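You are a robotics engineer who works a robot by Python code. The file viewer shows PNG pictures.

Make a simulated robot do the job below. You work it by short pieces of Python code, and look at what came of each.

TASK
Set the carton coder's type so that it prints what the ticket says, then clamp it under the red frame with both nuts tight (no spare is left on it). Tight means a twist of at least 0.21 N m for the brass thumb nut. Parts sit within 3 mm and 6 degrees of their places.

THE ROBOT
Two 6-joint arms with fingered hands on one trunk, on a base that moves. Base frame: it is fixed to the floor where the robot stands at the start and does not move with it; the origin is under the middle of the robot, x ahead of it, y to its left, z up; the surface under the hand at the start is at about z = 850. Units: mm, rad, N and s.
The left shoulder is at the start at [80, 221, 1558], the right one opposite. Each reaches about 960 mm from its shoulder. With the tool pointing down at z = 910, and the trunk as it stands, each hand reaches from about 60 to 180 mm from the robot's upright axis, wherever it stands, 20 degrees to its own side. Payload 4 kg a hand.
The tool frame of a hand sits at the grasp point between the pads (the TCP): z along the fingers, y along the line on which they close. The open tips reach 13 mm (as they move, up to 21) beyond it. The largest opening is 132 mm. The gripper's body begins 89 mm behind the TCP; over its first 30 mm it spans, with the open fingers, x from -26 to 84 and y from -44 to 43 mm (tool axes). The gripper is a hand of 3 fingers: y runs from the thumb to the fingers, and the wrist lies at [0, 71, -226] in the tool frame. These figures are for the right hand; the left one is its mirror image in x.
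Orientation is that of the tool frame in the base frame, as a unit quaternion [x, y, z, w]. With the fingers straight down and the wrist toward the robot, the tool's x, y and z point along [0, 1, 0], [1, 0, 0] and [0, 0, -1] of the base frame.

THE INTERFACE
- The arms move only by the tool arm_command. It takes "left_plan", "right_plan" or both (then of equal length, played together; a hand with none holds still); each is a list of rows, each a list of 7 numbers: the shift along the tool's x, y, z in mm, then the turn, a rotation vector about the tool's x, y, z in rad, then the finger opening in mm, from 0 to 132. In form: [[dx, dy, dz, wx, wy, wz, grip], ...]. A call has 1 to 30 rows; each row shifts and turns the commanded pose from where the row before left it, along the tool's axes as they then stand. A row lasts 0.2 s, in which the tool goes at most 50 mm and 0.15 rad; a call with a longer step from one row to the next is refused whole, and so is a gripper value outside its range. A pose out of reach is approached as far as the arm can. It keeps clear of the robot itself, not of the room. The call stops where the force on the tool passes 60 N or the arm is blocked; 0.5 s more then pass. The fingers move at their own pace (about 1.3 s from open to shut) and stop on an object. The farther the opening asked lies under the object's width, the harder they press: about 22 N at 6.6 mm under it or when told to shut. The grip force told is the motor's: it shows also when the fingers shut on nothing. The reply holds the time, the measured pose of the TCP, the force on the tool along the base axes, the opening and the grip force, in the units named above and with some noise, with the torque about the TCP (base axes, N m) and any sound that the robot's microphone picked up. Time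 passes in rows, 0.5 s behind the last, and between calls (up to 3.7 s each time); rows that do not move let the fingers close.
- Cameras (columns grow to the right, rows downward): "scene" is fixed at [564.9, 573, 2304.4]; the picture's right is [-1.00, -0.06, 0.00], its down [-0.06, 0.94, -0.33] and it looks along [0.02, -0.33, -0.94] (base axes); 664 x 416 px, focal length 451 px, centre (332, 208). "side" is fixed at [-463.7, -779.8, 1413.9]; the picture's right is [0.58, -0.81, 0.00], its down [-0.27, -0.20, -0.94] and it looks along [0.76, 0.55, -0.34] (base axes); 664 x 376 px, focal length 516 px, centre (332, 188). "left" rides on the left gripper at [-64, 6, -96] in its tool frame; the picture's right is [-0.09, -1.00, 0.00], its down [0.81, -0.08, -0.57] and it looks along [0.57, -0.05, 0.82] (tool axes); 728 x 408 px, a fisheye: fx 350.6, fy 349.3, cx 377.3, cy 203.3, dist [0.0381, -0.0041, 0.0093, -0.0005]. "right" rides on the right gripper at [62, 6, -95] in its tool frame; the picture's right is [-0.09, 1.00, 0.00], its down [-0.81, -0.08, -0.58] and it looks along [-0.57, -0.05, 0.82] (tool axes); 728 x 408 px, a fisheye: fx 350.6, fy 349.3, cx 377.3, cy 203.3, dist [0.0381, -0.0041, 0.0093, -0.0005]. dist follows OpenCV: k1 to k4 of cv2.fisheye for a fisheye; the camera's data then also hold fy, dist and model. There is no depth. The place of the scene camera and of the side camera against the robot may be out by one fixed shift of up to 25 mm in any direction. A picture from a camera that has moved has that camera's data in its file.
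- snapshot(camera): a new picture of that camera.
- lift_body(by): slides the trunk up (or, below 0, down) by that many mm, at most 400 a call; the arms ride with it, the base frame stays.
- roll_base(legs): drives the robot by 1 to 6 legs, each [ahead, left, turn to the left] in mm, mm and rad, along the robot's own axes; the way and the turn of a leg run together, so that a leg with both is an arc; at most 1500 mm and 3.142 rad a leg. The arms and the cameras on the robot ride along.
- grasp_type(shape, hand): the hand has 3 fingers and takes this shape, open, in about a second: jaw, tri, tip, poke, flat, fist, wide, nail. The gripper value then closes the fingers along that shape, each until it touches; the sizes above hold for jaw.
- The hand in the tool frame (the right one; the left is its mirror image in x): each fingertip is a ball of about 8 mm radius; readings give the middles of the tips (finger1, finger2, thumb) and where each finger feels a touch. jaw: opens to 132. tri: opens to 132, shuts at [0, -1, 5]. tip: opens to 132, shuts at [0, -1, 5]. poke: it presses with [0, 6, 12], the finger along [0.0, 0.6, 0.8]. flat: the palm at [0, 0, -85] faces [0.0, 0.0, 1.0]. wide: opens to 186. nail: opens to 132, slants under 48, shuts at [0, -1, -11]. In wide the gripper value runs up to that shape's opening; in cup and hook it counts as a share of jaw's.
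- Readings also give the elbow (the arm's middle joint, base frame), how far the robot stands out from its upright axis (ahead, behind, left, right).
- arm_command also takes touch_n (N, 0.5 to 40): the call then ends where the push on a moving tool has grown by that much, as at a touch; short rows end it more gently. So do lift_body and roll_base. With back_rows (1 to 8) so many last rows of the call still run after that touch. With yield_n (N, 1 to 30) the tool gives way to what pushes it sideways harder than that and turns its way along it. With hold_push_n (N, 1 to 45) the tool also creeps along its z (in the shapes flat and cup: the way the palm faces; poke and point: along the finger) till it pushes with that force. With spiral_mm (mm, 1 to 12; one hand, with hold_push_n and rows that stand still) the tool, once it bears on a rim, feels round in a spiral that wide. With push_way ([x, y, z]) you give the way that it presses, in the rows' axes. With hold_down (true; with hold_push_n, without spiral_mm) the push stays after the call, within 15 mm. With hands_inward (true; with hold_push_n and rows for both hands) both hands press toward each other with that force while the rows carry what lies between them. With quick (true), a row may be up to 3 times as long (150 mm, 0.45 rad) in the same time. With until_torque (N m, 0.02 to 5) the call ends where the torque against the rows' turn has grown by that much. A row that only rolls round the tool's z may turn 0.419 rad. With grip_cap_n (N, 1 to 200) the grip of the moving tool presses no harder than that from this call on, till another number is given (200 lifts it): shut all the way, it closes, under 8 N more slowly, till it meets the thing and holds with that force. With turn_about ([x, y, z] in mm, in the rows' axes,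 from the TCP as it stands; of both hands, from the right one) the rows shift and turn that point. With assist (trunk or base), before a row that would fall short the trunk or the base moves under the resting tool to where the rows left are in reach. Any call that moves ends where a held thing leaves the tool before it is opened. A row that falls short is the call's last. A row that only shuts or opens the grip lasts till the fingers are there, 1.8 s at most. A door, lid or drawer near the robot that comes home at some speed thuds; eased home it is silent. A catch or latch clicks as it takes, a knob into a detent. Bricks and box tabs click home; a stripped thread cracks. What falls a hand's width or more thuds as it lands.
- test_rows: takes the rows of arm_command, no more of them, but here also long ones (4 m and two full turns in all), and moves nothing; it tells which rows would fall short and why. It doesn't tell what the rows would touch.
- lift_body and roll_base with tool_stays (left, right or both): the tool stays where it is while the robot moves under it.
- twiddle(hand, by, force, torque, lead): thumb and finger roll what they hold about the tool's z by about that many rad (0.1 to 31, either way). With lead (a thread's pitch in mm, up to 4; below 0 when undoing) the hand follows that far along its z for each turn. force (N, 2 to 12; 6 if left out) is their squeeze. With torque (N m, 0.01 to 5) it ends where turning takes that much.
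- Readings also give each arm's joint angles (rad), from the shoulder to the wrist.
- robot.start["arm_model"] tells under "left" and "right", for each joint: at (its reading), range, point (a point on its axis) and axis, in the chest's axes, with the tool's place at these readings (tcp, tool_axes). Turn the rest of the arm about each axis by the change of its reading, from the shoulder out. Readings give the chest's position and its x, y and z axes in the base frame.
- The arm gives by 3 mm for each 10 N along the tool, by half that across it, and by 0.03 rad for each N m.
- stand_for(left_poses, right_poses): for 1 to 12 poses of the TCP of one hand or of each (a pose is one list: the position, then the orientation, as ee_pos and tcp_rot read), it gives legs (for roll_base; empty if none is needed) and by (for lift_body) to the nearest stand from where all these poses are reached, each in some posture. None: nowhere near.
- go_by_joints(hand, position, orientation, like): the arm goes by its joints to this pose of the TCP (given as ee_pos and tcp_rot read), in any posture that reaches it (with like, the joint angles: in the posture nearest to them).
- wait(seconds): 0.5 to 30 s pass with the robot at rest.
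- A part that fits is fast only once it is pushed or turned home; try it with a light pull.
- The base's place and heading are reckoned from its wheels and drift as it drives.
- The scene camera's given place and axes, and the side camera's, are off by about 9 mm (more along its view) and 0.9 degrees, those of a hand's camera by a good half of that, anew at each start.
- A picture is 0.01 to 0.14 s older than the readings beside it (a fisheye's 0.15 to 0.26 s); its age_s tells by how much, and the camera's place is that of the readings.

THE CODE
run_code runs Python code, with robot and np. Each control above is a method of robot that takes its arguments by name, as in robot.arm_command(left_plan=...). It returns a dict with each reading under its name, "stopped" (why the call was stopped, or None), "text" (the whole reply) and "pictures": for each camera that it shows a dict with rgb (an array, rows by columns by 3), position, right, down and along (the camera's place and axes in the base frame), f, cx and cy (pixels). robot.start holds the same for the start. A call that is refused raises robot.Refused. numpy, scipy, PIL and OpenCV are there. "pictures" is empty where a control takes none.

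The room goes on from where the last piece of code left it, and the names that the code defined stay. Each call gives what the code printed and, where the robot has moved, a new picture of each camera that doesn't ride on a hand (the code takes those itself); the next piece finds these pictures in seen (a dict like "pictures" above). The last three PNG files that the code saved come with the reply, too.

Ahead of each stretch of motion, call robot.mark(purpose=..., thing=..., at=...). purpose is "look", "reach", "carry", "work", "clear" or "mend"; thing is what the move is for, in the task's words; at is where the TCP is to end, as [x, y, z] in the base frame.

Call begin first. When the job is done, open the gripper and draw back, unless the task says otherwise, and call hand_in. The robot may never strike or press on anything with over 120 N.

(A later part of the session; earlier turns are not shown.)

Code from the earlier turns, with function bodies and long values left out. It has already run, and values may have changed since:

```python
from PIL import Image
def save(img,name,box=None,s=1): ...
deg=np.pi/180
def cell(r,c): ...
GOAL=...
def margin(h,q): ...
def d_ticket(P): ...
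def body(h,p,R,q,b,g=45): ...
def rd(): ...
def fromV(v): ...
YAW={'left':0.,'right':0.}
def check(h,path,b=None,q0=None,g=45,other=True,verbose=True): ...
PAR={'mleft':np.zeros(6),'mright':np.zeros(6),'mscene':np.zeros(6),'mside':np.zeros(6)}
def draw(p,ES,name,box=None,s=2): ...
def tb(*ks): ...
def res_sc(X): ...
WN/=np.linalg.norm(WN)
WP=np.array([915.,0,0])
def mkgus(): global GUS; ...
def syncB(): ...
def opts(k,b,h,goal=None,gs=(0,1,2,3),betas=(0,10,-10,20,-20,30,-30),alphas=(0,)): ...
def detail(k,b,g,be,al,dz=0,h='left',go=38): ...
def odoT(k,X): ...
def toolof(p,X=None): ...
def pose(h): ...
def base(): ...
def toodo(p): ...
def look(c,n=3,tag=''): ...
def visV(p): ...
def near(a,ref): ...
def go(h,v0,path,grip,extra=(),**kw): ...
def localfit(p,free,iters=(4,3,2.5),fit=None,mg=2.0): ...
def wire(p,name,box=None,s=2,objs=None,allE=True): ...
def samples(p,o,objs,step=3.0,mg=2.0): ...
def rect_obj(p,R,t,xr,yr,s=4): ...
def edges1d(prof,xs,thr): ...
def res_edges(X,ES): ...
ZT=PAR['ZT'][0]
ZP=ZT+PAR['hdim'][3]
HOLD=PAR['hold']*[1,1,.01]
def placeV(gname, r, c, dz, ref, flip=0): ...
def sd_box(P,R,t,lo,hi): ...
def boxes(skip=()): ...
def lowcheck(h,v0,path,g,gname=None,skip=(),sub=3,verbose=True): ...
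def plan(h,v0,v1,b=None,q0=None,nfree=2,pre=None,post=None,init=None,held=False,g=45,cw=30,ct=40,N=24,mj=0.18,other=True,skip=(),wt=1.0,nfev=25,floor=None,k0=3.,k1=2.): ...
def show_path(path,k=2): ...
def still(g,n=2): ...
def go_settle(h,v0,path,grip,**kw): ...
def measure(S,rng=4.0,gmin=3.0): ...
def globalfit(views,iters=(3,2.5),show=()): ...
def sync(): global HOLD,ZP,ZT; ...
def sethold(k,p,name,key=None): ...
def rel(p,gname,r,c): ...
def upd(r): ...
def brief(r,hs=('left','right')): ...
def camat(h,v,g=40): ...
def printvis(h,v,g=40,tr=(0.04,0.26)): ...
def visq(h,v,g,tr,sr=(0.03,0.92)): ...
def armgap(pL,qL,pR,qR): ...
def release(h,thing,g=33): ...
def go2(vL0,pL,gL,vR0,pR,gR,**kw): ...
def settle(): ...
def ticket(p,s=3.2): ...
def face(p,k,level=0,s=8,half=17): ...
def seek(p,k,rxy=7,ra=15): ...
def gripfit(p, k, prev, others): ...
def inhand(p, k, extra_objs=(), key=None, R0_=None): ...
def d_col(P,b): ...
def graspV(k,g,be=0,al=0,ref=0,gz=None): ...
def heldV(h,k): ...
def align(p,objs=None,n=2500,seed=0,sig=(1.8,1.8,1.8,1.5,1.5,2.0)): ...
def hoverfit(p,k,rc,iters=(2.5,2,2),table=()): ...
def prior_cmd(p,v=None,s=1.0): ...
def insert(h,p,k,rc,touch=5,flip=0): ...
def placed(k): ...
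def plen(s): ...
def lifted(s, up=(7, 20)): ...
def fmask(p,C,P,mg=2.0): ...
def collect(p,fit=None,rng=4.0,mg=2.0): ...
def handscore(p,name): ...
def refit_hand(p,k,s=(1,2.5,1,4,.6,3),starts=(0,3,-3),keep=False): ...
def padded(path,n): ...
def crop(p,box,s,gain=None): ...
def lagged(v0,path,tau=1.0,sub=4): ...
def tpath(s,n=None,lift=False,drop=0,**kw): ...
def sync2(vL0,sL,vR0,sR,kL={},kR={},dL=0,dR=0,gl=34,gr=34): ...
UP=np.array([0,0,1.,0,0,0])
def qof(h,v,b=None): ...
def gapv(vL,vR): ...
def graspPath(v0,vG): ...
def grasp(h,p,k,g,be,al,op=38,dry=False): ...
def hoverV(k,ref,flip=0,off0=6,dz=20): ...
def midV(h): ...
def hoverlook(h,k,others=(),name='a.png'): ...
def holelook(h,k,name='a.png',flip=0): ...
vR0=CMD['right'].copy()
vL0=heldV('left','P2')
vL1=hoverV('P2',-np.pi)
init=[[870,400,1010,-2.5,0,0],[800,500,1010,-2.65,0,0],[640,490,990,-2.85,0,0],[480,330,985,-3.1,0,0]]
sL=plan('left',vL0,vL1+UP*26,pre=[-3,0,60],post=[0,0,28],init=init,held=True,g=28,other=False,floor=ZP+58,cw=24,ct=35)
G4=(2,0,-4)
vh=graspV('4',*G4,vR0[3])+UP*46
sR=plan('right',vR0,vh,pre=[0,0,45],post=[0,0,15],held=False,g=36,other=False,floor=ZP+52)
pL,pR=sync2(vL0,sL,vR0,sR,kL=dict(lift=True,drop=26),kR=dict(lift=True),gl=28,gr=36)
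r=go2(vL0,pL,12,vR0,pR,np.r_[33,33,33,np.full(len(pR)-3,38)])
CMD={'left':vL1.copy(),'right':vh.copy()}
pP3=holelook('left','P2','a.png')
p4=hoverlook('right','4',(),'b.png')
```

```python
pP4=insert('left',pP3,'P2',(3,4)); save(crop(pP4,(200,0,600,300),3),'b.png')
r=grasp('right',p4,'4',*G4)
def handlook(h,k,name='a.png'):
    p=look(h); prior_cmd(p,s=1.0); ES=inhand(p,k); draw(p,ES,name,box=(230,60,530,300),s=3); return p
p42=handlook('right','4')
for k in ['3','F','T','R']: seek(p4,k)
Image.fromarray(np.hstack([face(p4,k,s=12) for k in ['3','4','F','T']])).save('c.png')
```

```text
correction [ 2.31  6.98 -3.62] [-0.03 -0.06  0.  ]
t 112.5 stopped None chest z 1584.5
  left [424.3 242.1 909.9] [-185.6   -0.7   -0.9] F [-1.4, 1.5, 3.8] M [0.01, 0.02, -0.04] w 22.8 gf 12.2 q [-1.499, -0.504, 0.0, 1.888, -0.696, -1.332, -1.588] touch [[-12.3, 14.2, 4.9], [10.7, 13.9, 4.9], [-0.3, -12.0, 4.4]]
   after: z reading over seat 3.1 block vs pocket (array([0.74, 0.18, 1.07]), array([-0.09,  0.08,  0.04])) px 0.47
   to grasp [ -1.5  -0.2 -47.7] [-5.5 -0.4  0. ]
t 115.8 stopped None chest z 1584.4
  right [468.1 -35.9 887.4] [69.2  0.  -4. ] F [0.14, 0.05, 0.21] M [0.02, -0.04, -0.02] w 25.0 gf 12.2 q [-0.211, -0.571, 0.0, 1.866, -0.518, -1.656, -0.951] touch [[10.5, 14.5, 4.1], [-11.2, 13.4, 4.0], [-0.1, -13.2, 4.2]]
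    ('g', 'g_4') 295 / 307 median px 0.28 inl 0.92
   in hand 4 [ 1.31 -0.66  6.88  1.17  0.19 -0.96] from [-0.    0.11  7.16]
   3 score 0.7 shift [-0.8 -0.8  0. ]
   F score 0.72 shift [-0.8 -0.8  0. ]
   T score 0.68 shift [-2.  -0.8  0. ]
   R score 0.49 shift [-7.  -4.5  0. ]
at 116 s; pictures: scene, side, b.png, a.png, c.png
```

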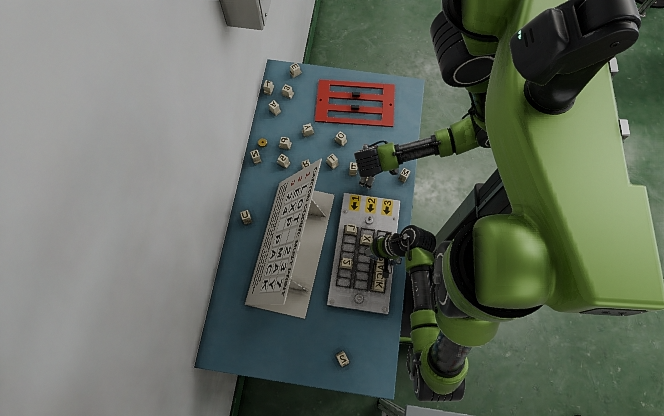

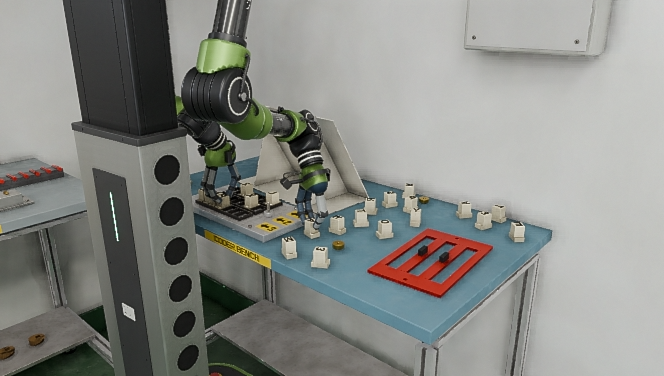

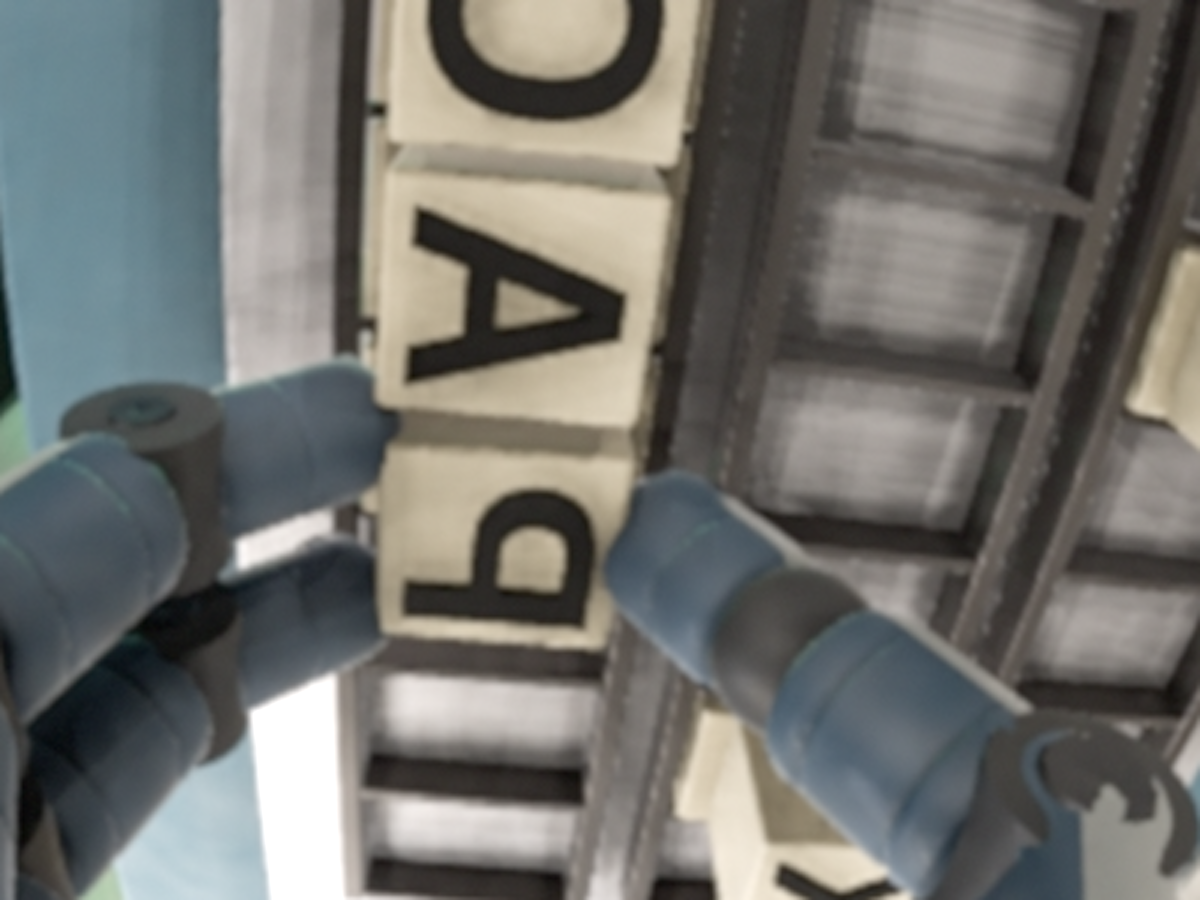

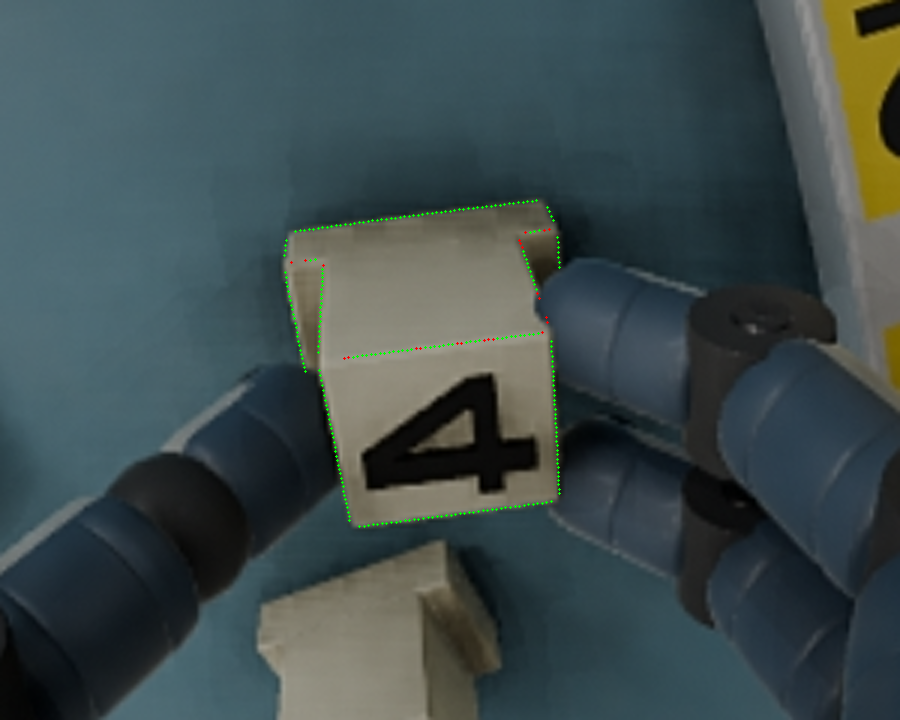

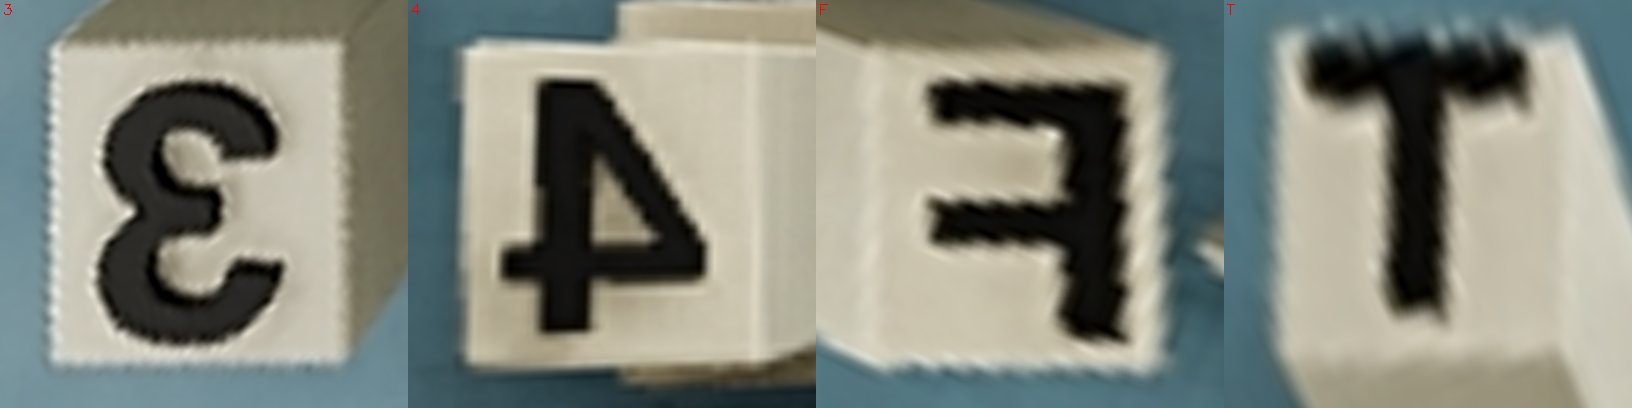

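```python
placed('P2'); syncB()
vL0=CMD['left'].copy(); vL0[2]-=0.5
for g,be,al in [(2,10,0),(2,5,0),(2,0,0),(2,10,-6),(2,5,-6),(2,0,-6),(2,10,6),(2,15,0)]:
    v=graspV('2a',g,be,al,vL0[3]); q=qof('left',v); q2=qof('left',v+UP*46); vp=np.r_[cell(3,1)+[0,0,38],HOLD[2]+g*np.pi/2,be*deg,al*deg]; q3=qof('left',vp)
    print(g,be,al,(v[3]/deg).round(),[None if x is None else margin('left',x).round(2) for x in (q,q2,q3)], None if q is None else q.round(2))
print(rd()['left_joint angles'])
```

```text
2 10 0 -238.0 [array([1.04, 0.89, 0.92, 2.23, 0.28, 1.65]), array([1.04, 0.86, 0.76, 2.22, 0.17, 1.57]), array([0.32, 0.75, 0.76, 2.15, 0.77, 1.57])] [ 0.83 -0.26  0.    1.64  0.63 -1.73  1.35]
2 5 0 -238.0 [array([1.01, 0.84, 0.87, 2.22, 0.33, 1.72]), array([1.01, 0.81, 0.71, 2.21, 0.22, 1.64]), array([0.31, 0.8 , 0.78, 2.16, 0.68, 1.5 ])] [ 0.85 -0.31  0.    1.7   0.64 -1.68  1.28]
2 0 0 -238.0 [array([0.99, 0.79, 0.83, 2.21, 0.38, 1.8 ]), array([0.99, 0.76, 0.67, 2.2 , 0.28, 1.72]), array([0.3 , 0.85, 0.82, 2.16, 0.59, 1.44])] [ 0.88 -0.36  0.    1.74  0.65 -1.62  1.2 ]
2 10 -6 -238.0 [array([1.12, 0.88, 0.89, 2.31, 0.33, 1.58]), array([1.12, 0.85, 0.74, 2.3 , 0.22, 1.51]), array([0.43, 0.75, 0.74, 2.28, 0.82, 1.43])] [ 0.74 -0.27  0.    1.67  0.55 -1.67  1.42]
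2 5 -6 -238.0 [array([1.11, 0.82, 0.84, 2.3 , 0.4 , 1.65]), array([1.11, 0.8 , 0.69, 2.3 , 0.29, 1.58]), array([0.41, 0.8 , 0.77, 2.28, 0.72, 1.38])] [ 0.76 -0.33  0.    1.72  0.56 -1.61  1.36]
2 0 -6 -238.0 [array([1.09, 0.77, 0.8 , 2.29, 0.47, 1.72]), array([1.09, 0.74, 0.64, 2.29, 0.36, 1.65]), array([0.39, 0.85, 0.8 , 2.27, 0.63, 1.34])] [ 0.78 -0.38  0.    1.77  0.57 -1.54  1.29]
2 10 6 -238.0 [array([0.95, 0.92, 0.97, 2.16, 0.22, 1.71]), array([0.95, 0.88, 0.81, 2.14, 0.12, 1.62]), array([0.21, 0.76, 0.79, 2.03, 0.69, 1.69])] [ 0.92 -0.24  0.    1.59  0.7  -1.79  1.29]
2 15 0 -238.0 [array([1.05, 0.94, 0.98, 2.24, 0.23, 1.59]), array([1.05, 0.92, 0.82, 2.22, 0.12, 1.51]), array([0.33, 0.7 , 0.74, 2.13, 0.86, 1.64])] [ 0.81 -0.21  0.    1.58  0.62 -1.78  1.41]
[-1.501, -0.506, 0.0, 1.888, -0.698, -1.332, -1.587]
at 116 s; pictures: none, as the robot has not moved
```

```python
for g,be,al in [(0,-10,0),(0,-15,0),(0,-20,0),(0,-10,-6),(0,-15,-6),(0,-5,-6),(0,-10,-10)]:
    v=graspV('2a',g,be,al,-1); q=qof('left',v); q2=qof('left',v+UP*46); vp=np.r_[cell(3,1)+[0,0,38],HOLD[2]+g*np.pi/2,be*deg,al*deg]; q3=qof('left',vp); q4=qof('left',vp+UP*40)
    print(g,be,al,(v[3]/deg).round(),[None if x is None else margin('left',x).round(2) for x in (q,q2,q3,q4)])
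```

```text
0 -10 0 -58.0 [array([1.56, 0.89, 0.92, 2.22, 0.29, 1.63]), array([1.56, 0.86, 0.76, 2.21, 0.19, 1.55]), array([0.85, 0.89, 0.86, 2.21, 0.25, 2.12]), array([0.85, 0.87, 0.73, 2.2 , 0.16, 2.05])]
0 -15 0 -58.0 [array([1.55, 0.94, 0.98, 2.23, 0.24, 1.57]), array([1.55, 0.91, 0.82, 2.21, 0.13, 1.49]), array([0.9 , 0.85, 0.84, 2.18, 0.29, 2.22]), array([0.9 , 0.83, 0.71, 2.17, 0.2 , 2.15])]
0 -20 0 -58.0 [array([1.53, 0.99, 1.05, 2.23, 0.2 , 1.51]), array([1.53, 0.96, 0.88, 2.21, 0.09, 1.43]), array([0.95, 0.82, 0.84, 2.15, 0.32, 2.32]), array([0.95, 0.8 , 0.7 , 2.13, 0.24, 2.25])]
0 -10 -6 -58.0 [array([1.47, 0.87, 0.89, 2.3 , 0.35, 1.56]), array([1.47, 0.85, 0.73, 2.29, 0.24, 1.49]), array([0.78, 0.85, 0.81, 2.28, 0.35, 2.07]), array([0.78, 0.83, 0.68, 2.27, 0.25, 2.01])]
0 -15 -6 -58.0 [array([1.46, 0.93, 0.95, 2.31, 0.29, 1.51]), array([1.46, 0.9 , 0.79, 2.29, 0.18, 1.44]), array([0.83, 0.81, 0.79, 2.24, 0.4 , 2.17]), array([0.83, 0.79, 0.66, 2.24, 0.31, 2.1 ])]
0 -5 -6 -58.0 [array([1.49, 0.82, 0.84, 2.29, 0.41, 1.62]), array([1.49, 0.79, 0.68, 2.29, 0.31, 1.55]), array([0.74, 0.89, 0.83, 2.31, 0.3 , 1.98]), array([0.74, 0.87, 0.7 , 2.3 , 0.2 , 1.92])]
0 -10 -10 -58.0 [array([1.41, 0.87, 0.88, 2.36, 0.38, 1.51]), array([1.41, 0.84, 0.73, 2.35, 0.27, 1.45]), array([0.73, 0.82, 0.78, 2.33, 0.41, 2.03]), array([0.73, 0.8 , 0.65, 2.32, 0.32, 1.97])]
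at 116 s; pictures: none, as the robot has not moved
```

```python
G2a=(0,-10,-6); vhL=graspV('2a',*G2a,-1)+UP*46
sL=plan('left',vL0,vhL,pre=[0,0,45],post=[0,0,15],held=False,g=36,other=False,floor=ZP+52)
vR0=heldV('right','4'); vR1=hoverV('4',np.pi)
sR=plan('right',vR0,vR1+UP*20,pre=[0,0,65],post=[0,0,28],held=True,g=28,other=False,floor=ZP+56)
pL,pR=sync2(vL0,sL,vR0,sR,kL=dict(lift=True),kR=dict(lift=True,drop=20),gl=36,gr=28)
lowcheck('left',vL0,pL,33); lowcheck('left',vL0,lagged(vL0,pL),38); lowcheck('right',vR0,pR,26,'g_4',skip=('4',)); lowcheck('right',vR0,lagged(vR0,pR),26,'g_4',skip=('4',))
print(np.c_[pL[:,:3].round(),(pL[:,3:]/deg).round(),pR[:,:3].round(),(pR[:,3:]/deg).round()])
```

```text
left rows 21 joint margins [0.35 0.53 0.53 2.17 0.23 1.4 ] max dq [0.15 0.05 0.04 0.01 0.06 0.05] 
  clear wall/ticket/column/table/other [322.  84.  34.  50. 999.] at [20 17 17  0  0] q end [ 0.4  -0.3   0.    1.83 -0.57 -1.77 -1.51]
right rows 21 joint margins [0.4  0.48 0.32 2.24 0.18 1.45] max dq [0.13 0.03 0.1  0.01 0.06 0.08] 
  clear wall/ticket/column/table/other [380.  86.  92.  30. 999.] at [ 0  0 16  0  0] q end [-1.46 -0.45  0.    1.92 -0.62 -1.49 -1.52]
n 21 gap 105.0
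every row is in reach
left 
  near: {('hand', 'P2'): (3.3, 0.0), ('hand', 'A2'): (4.4, 0.7)}
  near: {('hand', 'P2'): (5.8, 0.0), ('hand', 'A2'): (6.8, 1.3)}
  near: {('load', 'walls'): (9.0, 21.0)}
  near: {('load', 'walls'): (9.1, 25.0)}
[[ 422.  242.  913. -186.   -1.   -1.  465.  -36.  894.   69.    0.   -4.]
 [ 422.  242.  926. -186.   -1.   -1.  465.  -36.  907.   69.    0.   -4.]
 [ 425.  249.  935. -182.   -1.   -1.  465.  -31.  929.   72.   -0.   -4.]
 [ 431.  267.  941. -175.   -1.   -1.  465.  -15.  957.   80.   -1.   -5.]
 [ 438.  285.  942. -167.   -2.   -1.  464.    0.  974.   88.   -1.   -5.]
 [ 444.  303.  942. -160.   -2.   -2.  463.   16.  985.   96.   -1.   -5.]
 [ 451.  321.  940. -152.   -3.   -2.  462.   31.  993.  104.   -1.   -5.]
 [ 457.  339.  939. -145.   -3.   -2.  459.   47.  998.  112.   -2.   -5.]
 [ 464.  357.  938. -137.   -4.   -3.  455.   63. 1000.  120.   -1.   -5.]
 [ 470.  375.  937. -130.   -4.   -3.  450.   79.  998.  128.   -1.   -5.]
 [ 476.  393.  937. -122.   -5.   -3.  444.   96.  994.  135.   -1.   -4.]
 [ 483.  411.  938. -114.   -5.   -3.  438.  114.  989.  143.   -1.   -4.]
 [ 489.  429.  938. -107.   -6.   -4.  432.  133.  984.  151.   -0.   -4.]
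 [ 496.  447.  940.  -99.   -7.   -4.  427.  152.  979.  159.   -0.   -4.]
 [ 502.  465.  941.  -92.   -7.   -4.  421.  171.  971.  167.   -0.   -4.]
 [ 509.  483.  942.  -84.   -8.   -5.  418.  184.  959.  172.   -0.   -5.]
 [ 515.  500.  942.  -77.   -8.   -5.  417.  188.  945.  174.   -0.   -5.]
 [ 522.  518.  942.  -69.   -9.   -5.  417.  188.  940.  174.   -0.   -5.]
 [ 526.  532.  941.  -64.  -10.   -6.  417.  188.  933.  174.   -0.   -5.]
 [ 530.  540.  938.  -60.  -10.   -6.  417.  188.  928.  174.   -0.   -5.]
 [ 531.  544.  932.  -58.  -10.   -6.  417.  188.  925.  174.   -0.   -5.]]
at 116 s; pictures: scene, side
```

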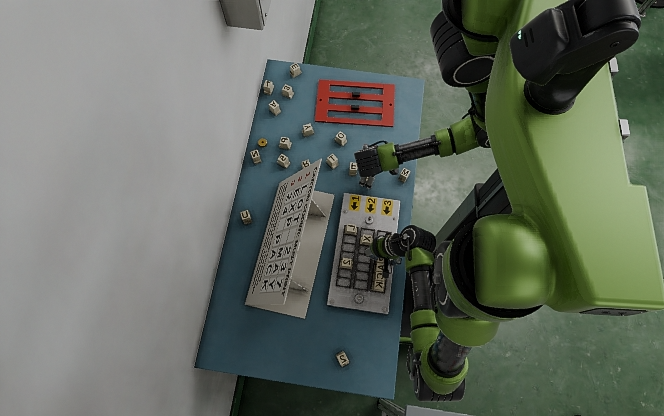

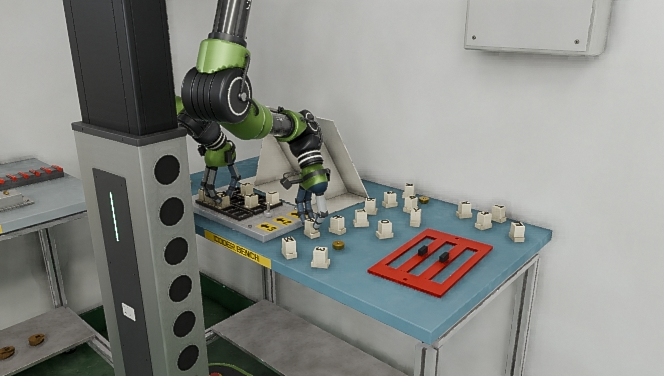

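```python
r=release('left','type block P')
robot.mark(purpose='carry',thing='type block 4',at=toodo(vR1))
r=go2(vL0,pL,np.r_[33,33,33,np.full(len(pL)-3,38)],vR0,pR,12); brief(r,['left','right']); settle()
CMD={'left':vhL.copy(),'right':vR1.copy()}
p43=holelook('right','4','a.png')
p2=hoverlook('left','2a',(),'b.png'); Image.fromarray(face(p2,'2a',s=12)).save('c.png')
grasp('left',p2,'2a',*G2a,dry=True)
```

```text
t 122.5 stopped None chest z 1584.0
  left [533.5 544.5 934.1] [-58.6 -10.1  -5.8] F [-0.2, 1.2, 0.6] M [0.03, 0.0, 0.01] w 37.5 gf 0.0 q [0.387, -0.297, 0.0, 1.826, -0.571, -1.773, -1.504] touch None
  right [419.8 186.7 925.8] [174.    0.2  -4.5] F [-0.8, -1.3, 0.3] M [-0.01, 0.04, 0.06] w 24.9 gf 12.1 q [-1.463, -0.442, 0.0, 1.911, -0.623, -1.487, -1.52] touch [[11.3, 14.3, 4.6], [-11.3, 14.1, 3.6], [-0.1, -12.7, 4.2]]
    right reading - commanded [ 2.5 -1.   0.3] [0.  0.3 0.1]
   align (array([-3.2, -0.9, -2.6, -0.7, -1.2, -0.2]), 13.3)
   ['hold 232/402 0.42', 'b_K 40/41 0.39', 'b_P2 69/78 0.39', 'b_L 102/113 0.35', 'b_C 36/49 0.40', 'b_X 81/89 0.31', 'b_A2 40/59 0.47', 'g_4 295/305 0.34']
   view [-3.8 -1.4 -2.3 -0.8 -2.8 -0.2] hand [ 1.18 -0.5   6.96  1.05  0.5  -0.92] block vs pocket (array([ 0.75, -1.22, 18.2 ]), array([-0.48, -0.62, -0.08]))
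    left reading - commanded [2.6 0.1 2.6] [-0.1  0.   0.2]
   2a score 0.64 shift [ 1.8 -0.8  0. ]
    ('b', 'b_2a', 0) 116 / 128 median px 0.21 inl 0.98
   2a [ 531.6  543.  -101.4] view [ 0.6 -0.1  0.3  0.3  0.1  0.6]
   to grasp [ -1.8  -0.4 -46.9] [ 0.4  0.1 -0.3]
left rows 5 joint margins [1.48 0.85 0.76 2.29 0.24 1.51] max dq [0.   0.01 0.05 0.01 0.04 0.02] 
  clear wall/ticket/column/table/other [320.  81.  50.  20. 105.] at [0 2 0 4 2] q end [ 0.39 -0.28  0.    1.68 -0.56 -1.67 -1.43]
  near: {('hand', '2a'): (5.2, 5.0)}
at 123 s; pictures: scene, side, a.png, b.png, c.png
```

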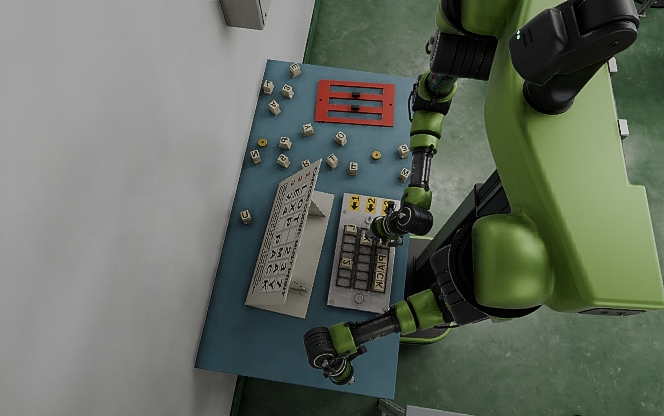

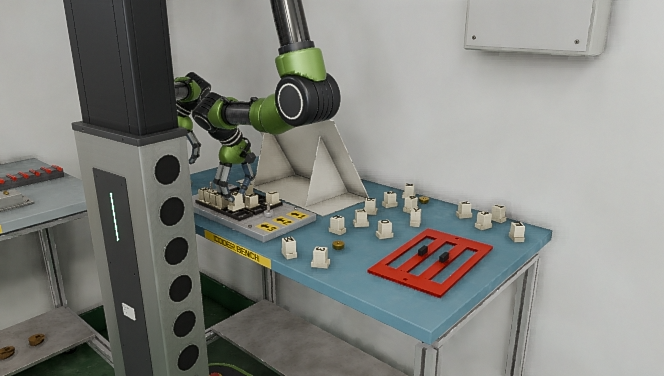

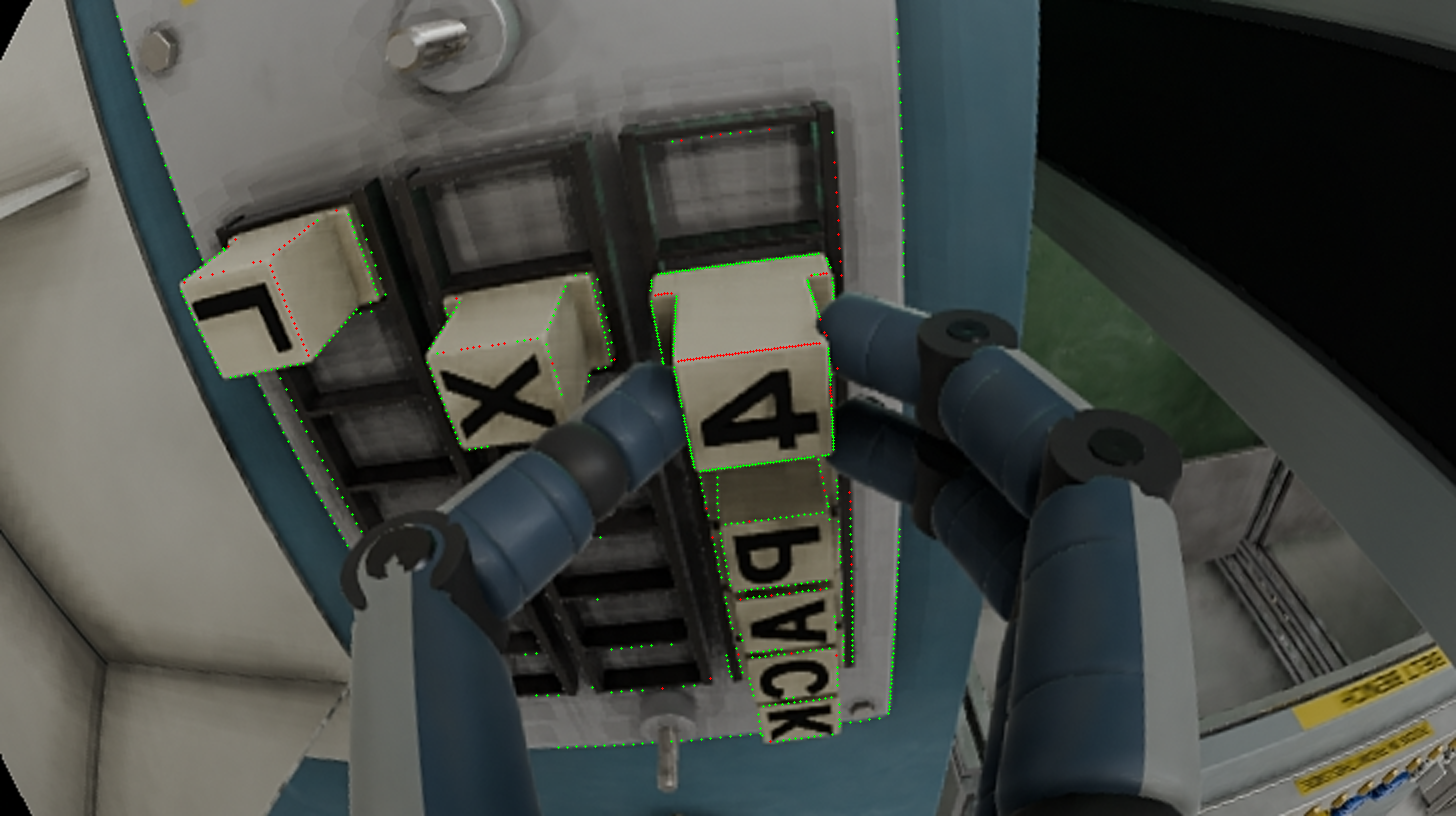

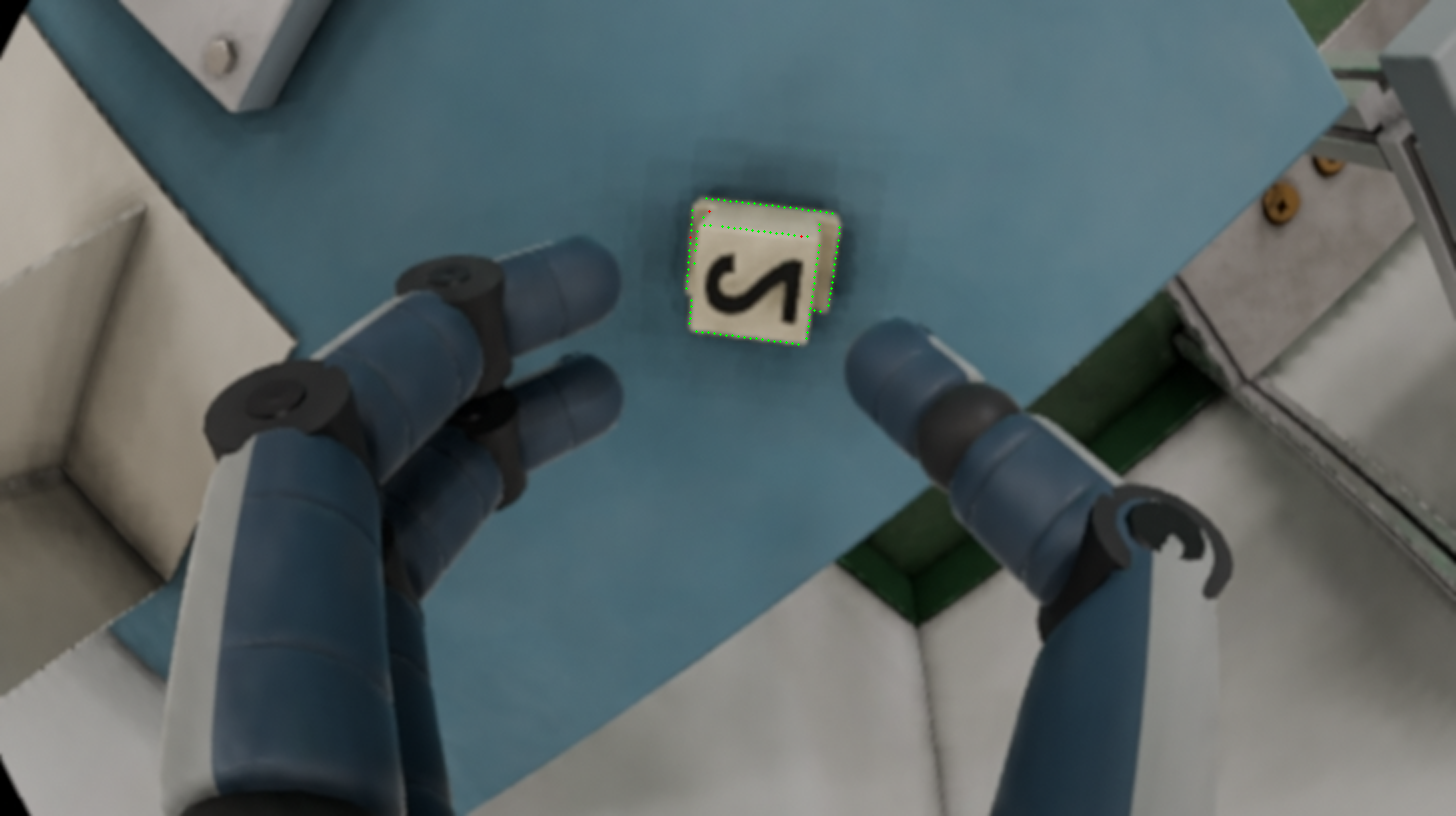

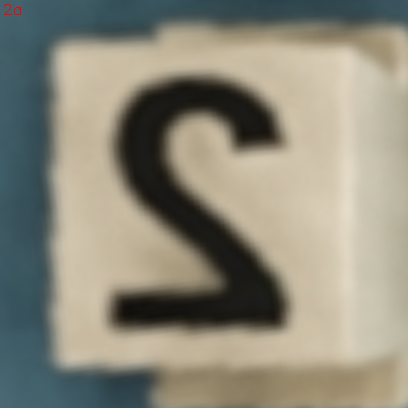

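```python
def seatcheck(h,k,g=33):
    v=placeV('g_'+k,*GOAL[k],0,YAW[h]); o=lowcheck(h,v+UP*10,v[None],g,skip=(k,),verbose=False); print('   at the seat',o); return min([x[0] for x in o.values()]+[12])
if seatcheck('right','4')>1.5:
    p44=insert('right',p43,'4',(3,2)); save(crop(p44,(200,0,600,300),3),'b.png')
    r=grasp('left',p2,'2a',*G2a); p22=handlook('left','2a')
```

```text
at the seat {('hand', 'X'): (-0.5, 1.0), ('hand', 'walls'): (11.9, 1.0)}
at 123 s; pictures: none, as the robot has not moved
```

```python
for g in (25,27,29,30,31,33): print(g,end=' '); seatcheck('right','4',g)
v=placeV('g_4',3,2,0,YAW['right']); print(v, PAR['b_X'], cell(2,2))
for g in (27,31):
  for dz in (0,2,4):
    vv=v+UP*dz; print(g,dz,lowcheck('right',vv,vv[None],g,verbose=False))
```

```text
25    at the seat {('hand', 'X'): (2.2, 1.0)}
27    at the seat {('hand', 'X'): (1.5, 1.0)}
29    at the seat {('hand', 'X'): (0.8, 1.0)}
30    at the seat {('hand', 'X'): (0.5, 1.0)}
31    at the seat {('hand', 'X'): (0.2, 1.0)}
33    at the seat {('hand', 'X'): (-0.5, 1.0), ('hand', 'walls'): (11.9, 1.0)}
[417.45386232 187.41789178 905.45366865   3.03694954  -0.00427898  -0.08029095] [471.32086473 181.17992406  -9.45467602] [471.0334975  181.15059951 868.47562456]
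27 0 {('hand', 'X'): (1.5, 1.0)}
27 2 {('hand', 'X'): (2.7, 0.0)}
27 4 {('hand', 'X'): (4.0, 0.0)}
31 0 {('hand', 'X'): (0.2, 1.0)}
31 2 {('hand', 'X'): (1.5, 1.0)}
31 4 {('hand', 'X'): (2.6, 0.0)}
at 123 s; pictures: none, as the robot has not moved
```

```python
p44=insert('right',p43,'4',(3,2)); save(crop(p44,(200,0,600,300),3),'b.png')
r=grasp('left',p2,'2a',*G2a); p22=handlook('left','2a')
```

```text
correction [-0.27  0.94 -4.19] [ 0.08 -0.47 -0.62]
t 125.2 stopped stopped in row 7 (right hand): the force on the tool changed by as much as was asked; the commanded pose now lies on the row's line, as far along as the tool got chest z 1584.0
  right [418.3 188.1 908.7] [174.   -0.3  -5.3] F [-1.1, -0.5, 3.0] M [-0.01, -0.03, 0.03] w 25.5 gf 12.4 q [-1.452, -0.433, 0.0, 1.854, -0.614, -1.433, -1.496] touch [[10.8, 12.3, 4.2], [-10.8, 12.6, 4.6], [0.0, -14.3, 3.7]]
   after: z reading over seat 3.2 block vs pocket (array([-0.36,  0.26, -0.07]), array([-0.  ,  0.19, -0.06])) px 0.5
   to grasp [ -1.8  -0.4 -46.9] [ 0.4  0.1 -0.3]
t 127.5 stopped None chest z 1584.0
  left [532.5 544.5 887.5] [-58.1  -9.9  -5.9] F [0.07, -0.21, 0.12] M [0.03, 0.01, 0.0] w 25.4 gf 11.9 q [0.389, -0.274, 0.0, 1.669, -0.559, -1.662, -1.429] touch [[-10.8, 13.5, 3.5], [12.4, 14.0, 4.5], [0.1, -12.7, 3.0]]
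    ('g', 'g_2a') 301 / 326 median px 0.25 inl 0.88
   in hand 2a [ 0.23 -0.69  5.13 -0.34 -0.12  0.77] from [0.12 0.23 5.17]
at 128 s; pictures: scene, side, b.png, a.png
```

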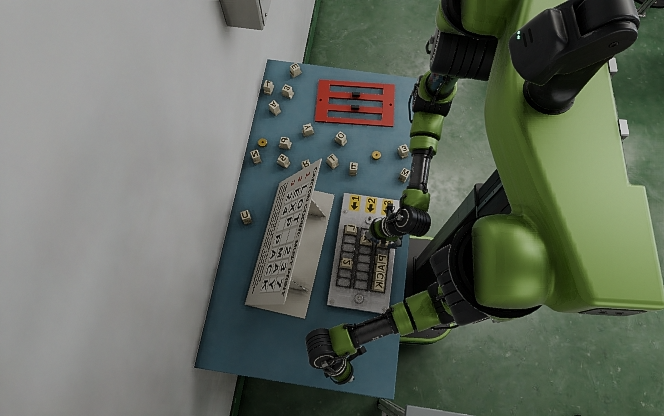

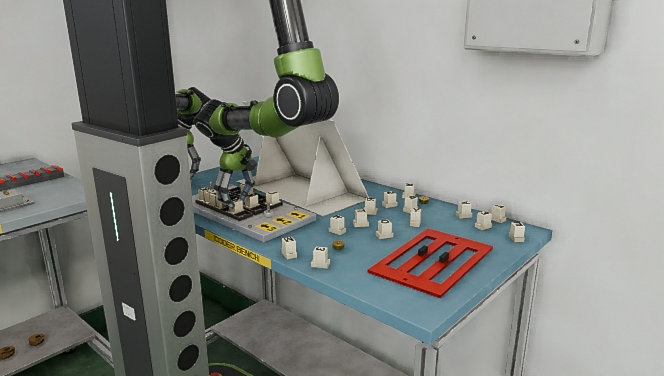

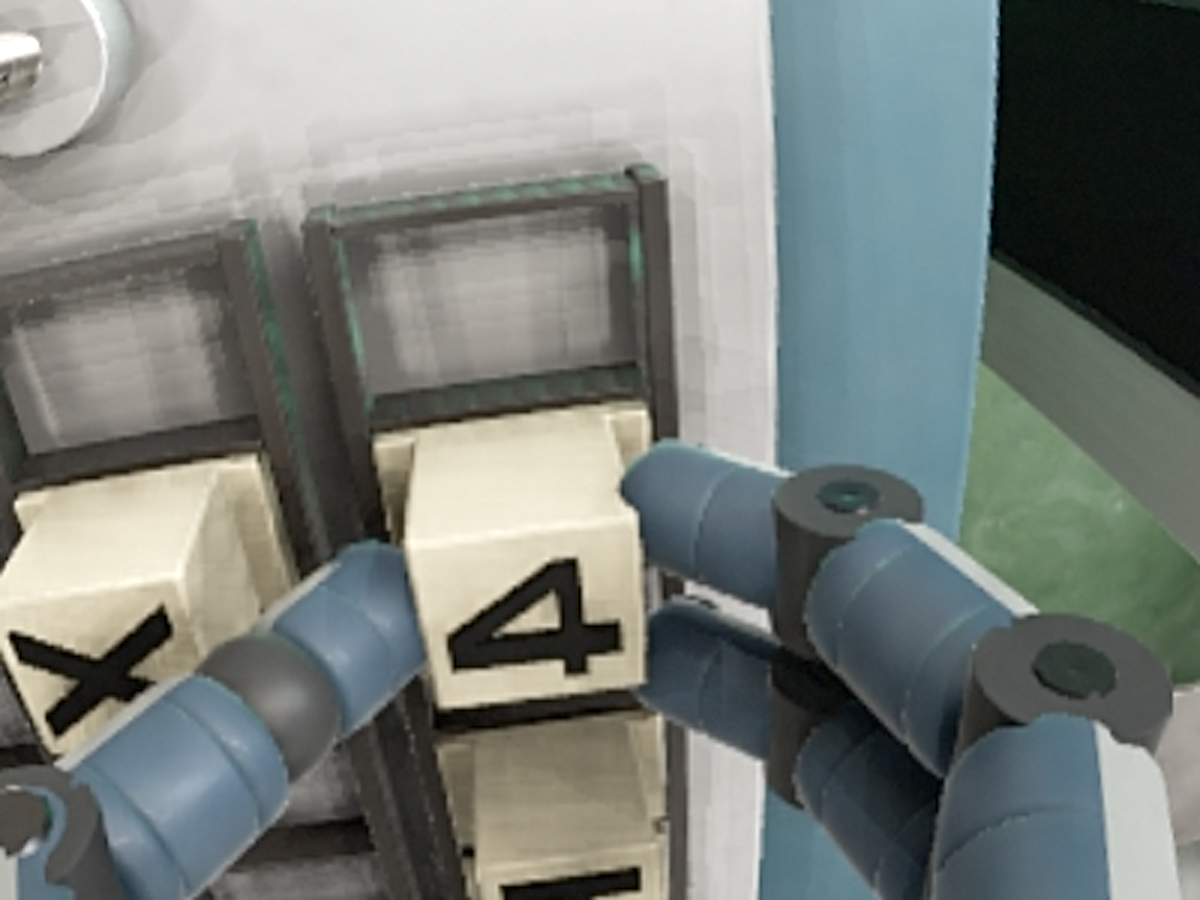

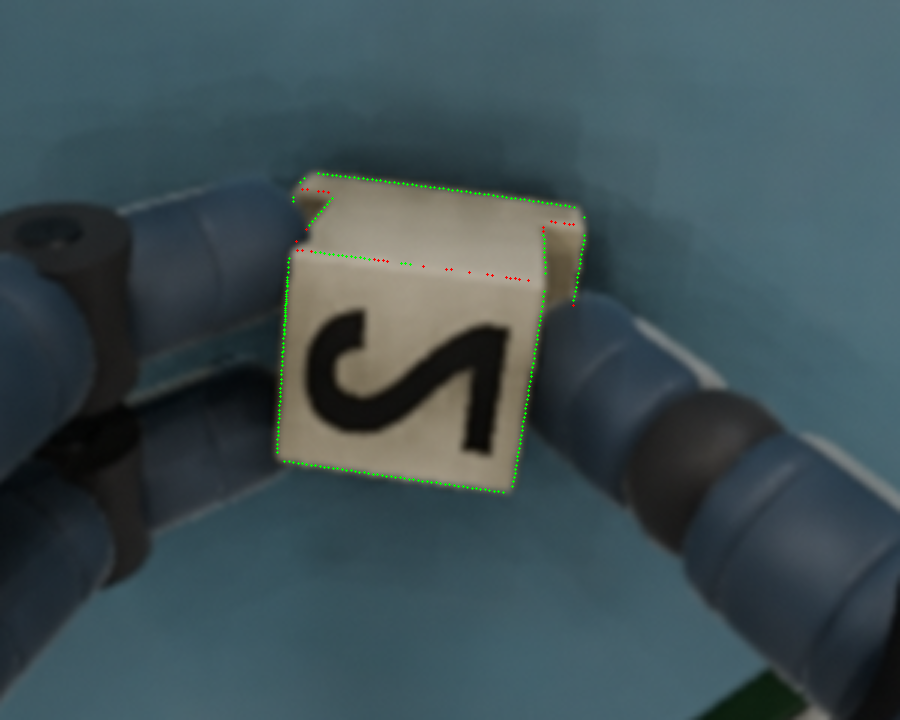

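```python
placed('4')
def tilts(h,k,lst,ref,b=None):
    for g,be,al in lst:
        v=graspV(k,g,be,al,ref); vp=np.r_[cell(*GOAL[k])+[0,0,v[2]-ZT],HOLD[2]+g*np.pi/2,be*deg,al*deg]; bb=b or base(); out=[]
        for w in (v,v+UP*50,vp,vp+UP*50):
            q=qof(h,w,bb)
            if q is None: out.append(None); continue
            m=margin(h,q); m[2]=min(m[2],q[3]-.33); P,r=body(h,*fromV(w),q,bb,38); out.append((round(float(m.min()),2),int(m.argmin()),int(((WP-P)@WN-r).min()),int((d_ticket(P)-r).min())))
        o1=lowcheck(h,v+UP*10,v[None],38,skip=(k,),verbose=False); o2=lowcheck(h,vp+UP*10,vp[None],31,skip=(k,),verbose=False)
        print(g,be,al,'yaw',(v[3]/deg).round(),out,{a[1]:x[0] for a,x in o1.items()},{a[1]:x[0] for a,x in o2.items() if x[0]<6})
tilts('right','P1',[(2,0,0),(2,0,-4),(2,-5,-4),(2,5,-4),(2,-10,-4),(2,-10,0)],np.pi)
```

```text
2 0 0 yaw 171.0 [(0.19, 5, 69, 84), (0.15, 5, 69, 93), (0.55, 0, 394, 108), (0.54, 4, 394, 135)] {} {'X': 2.9, '4': 2.4, 'P2': 2.6}
2 0 -4 yaw 171.0 [(0.15, 5, 66, 82), (0.12, 5, 66, 91), (0.61, 0, 391, 105), (0.56, 4, 391, 128)] {} {'X': 3.2, '4': 3.7, 'P2': 3.9}
2 -5 -4 yaw 171.0 [(0.23, 5, 66, 95), (0.18, 5, 66, 102), (0.63, 0, 391, 105), (0.58, 2, 391, 128)] {} {'X': 3.3, '4': 2.3, 'P2': 4.2}
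2 5 -4 yaw 171.0 [(0.06, 5, 65, 70), (0.06, 5, 65, 79), (0.58, 4, 391, 105), (0.47, 4, 391, 129)] {} {'X': 3.1, '4': 4.0, 'P2': 2.5}
2 -10 -4 yaw 171.0 [(0.3, 5, 66, 103), (0.23, 5, 66, 109), (0.66, 0, 391, 104), (0.55, 2, 391, 128)] {} {'X': 3.4, '4': 1.1, 'P2': 4.5}
2 -10 0 yaw 171.0 [(0.35, 5, 69, 108), (0.26, 5, 69, 114), (0.58, 0, 394, 107), (0.56, 2, 394, 135)] {} {'X': 3.3, '4': -0.2, 'P2': 3.4}
at 128 s; pictures: none, as the robot has not moved
```

```python
GP1=(2,-3,-2); vR0=CMD['right'].copy(); vh=graspV('P1',*GP1,np.pi)+UP*46
sR=plan('right',vR0,vh,pre=[0,0,45],post=[0,0,15],init=[[440,60,950,2.9,0,0],[560,-110,960,2.85,0,0],[690,-160,960,2.95,0,0]],held=False,g=36,other=False,floor=ZP+52)
vL0=heldV('left','2a'); vL1=hoverV('2a',0)
sL=plan('left',vL0,vL1+UP*26,pre=[0,0,60],post=[0,0,28],held=True,g=28,other=False,floor=ZP+56,nfree=3)
pL,pR=sync2(vL0,sL,vR0,sR,kL=dict(lift=True,drop=26),kR=dict(lift=True),gl=28,gr=36)
lowcheck('right',vR0,pR,31); lowcheck('right',vR0,lagged(vR0,pR),31); lowcheck('left',vL0,pL,26,'g_2a',skip=('2a',)); lowcheck('left',vL0,lagged(vL0,pL),26,'g_2a',skip=('2a',))
print(np.c_[pL[:,:3].round(),(pL[:,3:]/deg).round(),pR[:,:3].round(),(pR[:,3:]/deg).round()])
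```

```text
left rows 34 joint margins [0.77 0.37 0.3  2.26 0.18 1.52] max dq [0.13 0.05 0.08 0.09 0.03 0.2 ] 
  clear wall/ticket/column/table/other [322.  81.  23.  28. 999.] at [1 0 6 0 0] q end [-1.1  -0.3   0.    1.8   0.59 -1.7   0.98]
right rows 34 joint margins [ 0.4   0.5   0.42  2.24  0.18 -0.45] max dq [0.34 0.1  0.08 0.14 0.17 0.33] 
  clear wall/ticket/column/table/other [ 68.  34.  38.  48. 999.] at [33 12  9  0  0] q end [ 0.39  0.02  0.    1.52  0.24 -0.92 -3.45]
n 34 gap 90.0
  near: {('hand', 'X'): (0.2, 0.0), ('hand', '4'): (2.2, 0.0)}
  near: {('hand', 'X'): (0.2, 0.0), ('hand', '4'): (2.2, 0.0)}
  near: {('load', '4'): (9.1, 34.0), ('hand', '4'): (8.6, 34.0), ('load', 'walls'): (9.0, 34.0)}
  near: {('load', '4'): (8.2, 31.7), ('hand', '4'): (8.6, 38.0), ('load', 'walls'): (9.1, 38.0)}
[[ 532.  544.  893.  -58.  -10.   -6.  417.  187.  912.  174.   -0.   -5.]
 [ 532.  544.  906.  -58.  -10.   -6.  417.  187.  925.  174.   -0.   -5.]
 [ 531.  543.  915.  -58.  -10.   -6.  421.  179.  939.  171.   -0.   -5.]
 [ 529.  536.  933.  -59.   -9.   -6.  432.  158.  952.  163.    0.   -6.]
 [ 526.  527.  949.  -59.   -8.   -7.  445.  131.  960.  155.    0.   -7.]
 [ 522.  516.  963.  -60.   -6.   -8.  464.   92.  963.  148.    0.   -8.]
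 [ 516.  502.  976.  -60.   -4.   -9.  484.   52.  961.  146.    0.   -9.]
 [ 509.  488.  986.  -60.   -3.  -10.  504.   12.  957.  147.   -0.  -10.]
 [ 501.  472.  993.  -60.   -1.  -11.  527.  -26.  951.  147.    0.  -11.]
 [ 491.  457.  996.  -58.   -0.  -12.  554.  -59.  945.  142.    1.  -13.]
 [ 479.  442.  995.  -56.    0.  -14.  571.  -73.  943.  134.    2.  -14.]
 [ 467.  428.  991.  -53.    0.  -15.  582.  -78.  942.  127.    4.  -15.]
 [ 456.  414.  986.  -50.    0.  -16.  592.  -81.  942.  119.    5.  -15.]
 [ 446.  402.  980.  -46.   -0.  -17.  602.  -82.  942.  111.    6.  -16.]
 [ 437.  389.  975.  -43.   -1.  -17.  611.  -82.  942.  103.    7.  -17.]
 [ 429.  375.  971.  -40.   -1.  -18.  620.  -81.  943.   95.    8.  -17.]
 [ 423.  361.  968.  -36.   -2.  -18.  631.  -80.  944.   87.    9.  -18.]
 [ 418.  345.  966.  -33.   -3.  -17.  642.  -79.  945.   79.   10.  -18.]
 [ 413.  329.  965.  -30.   -3.  -17.  660.  -79.  947.   71.   12.  -18.]
 [ 410.  311.  965.  -26.   -4.  -16.  691.  -87.  949.   74.   11.  -16.]
 [ 408.  292.  966.  -23.   -5.  -15.  702.  -94.  949.   81.   10.  -15.]
 [ 406.  273.  967.  -20.   -6.  -14.  711. -101.  949.   89.    9.  -14.]
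 [ 406.  254.  969.  -17.   -6.  -13.  718. -107.  949.   97.    8.  -12.]
 [ 406.  235.  970.  -14.   -7.  -12.  725. -113.  949.  105.    7.  -11.]
 [ 407.  217.  972.  -12.   -8.  -11.  731. -119.  949.  112.    5.  -10.]
 [ 408.  198.  973.  -10.   -8.   -9.  736. -125.  948.  120.    4.   -9.]
 [ 411.  179.  972.   -8.   -9.   -8.  741. -131.  948.  128.    3.   -8.]
 [ 413.  161.  966.   -6.  -10.   -6.  746. -137.  947.  136.    2.   -7.]
 [ 414.  154.  956.   -5.  -10.   -6.  751. -142.  946.  144.    1.   -6.]
 [ 414.  153.  950.   -5.  -10.   -6.  755. -148.  944.  152.   -0.   -5.]
 [ 414.  153.  943.   -5.  -10.   -6.  759. -154.  942.  160.   -1.   -4.]
 [ 414.  153.  934.   -5.  -10.   -6.  763. -158.  940.  166.   -2.   -3.]
 [ 414.  153.  927.   -5.  -10.   -6.  764. -161.  937.  169.   -3.   -2.]
 [ 414.  153.  924.   -5.  -10.   -6.  765. -162.  934.  171.   -3.   -2.]]
at 128 s; pictures: none, as the robot has not moved
```

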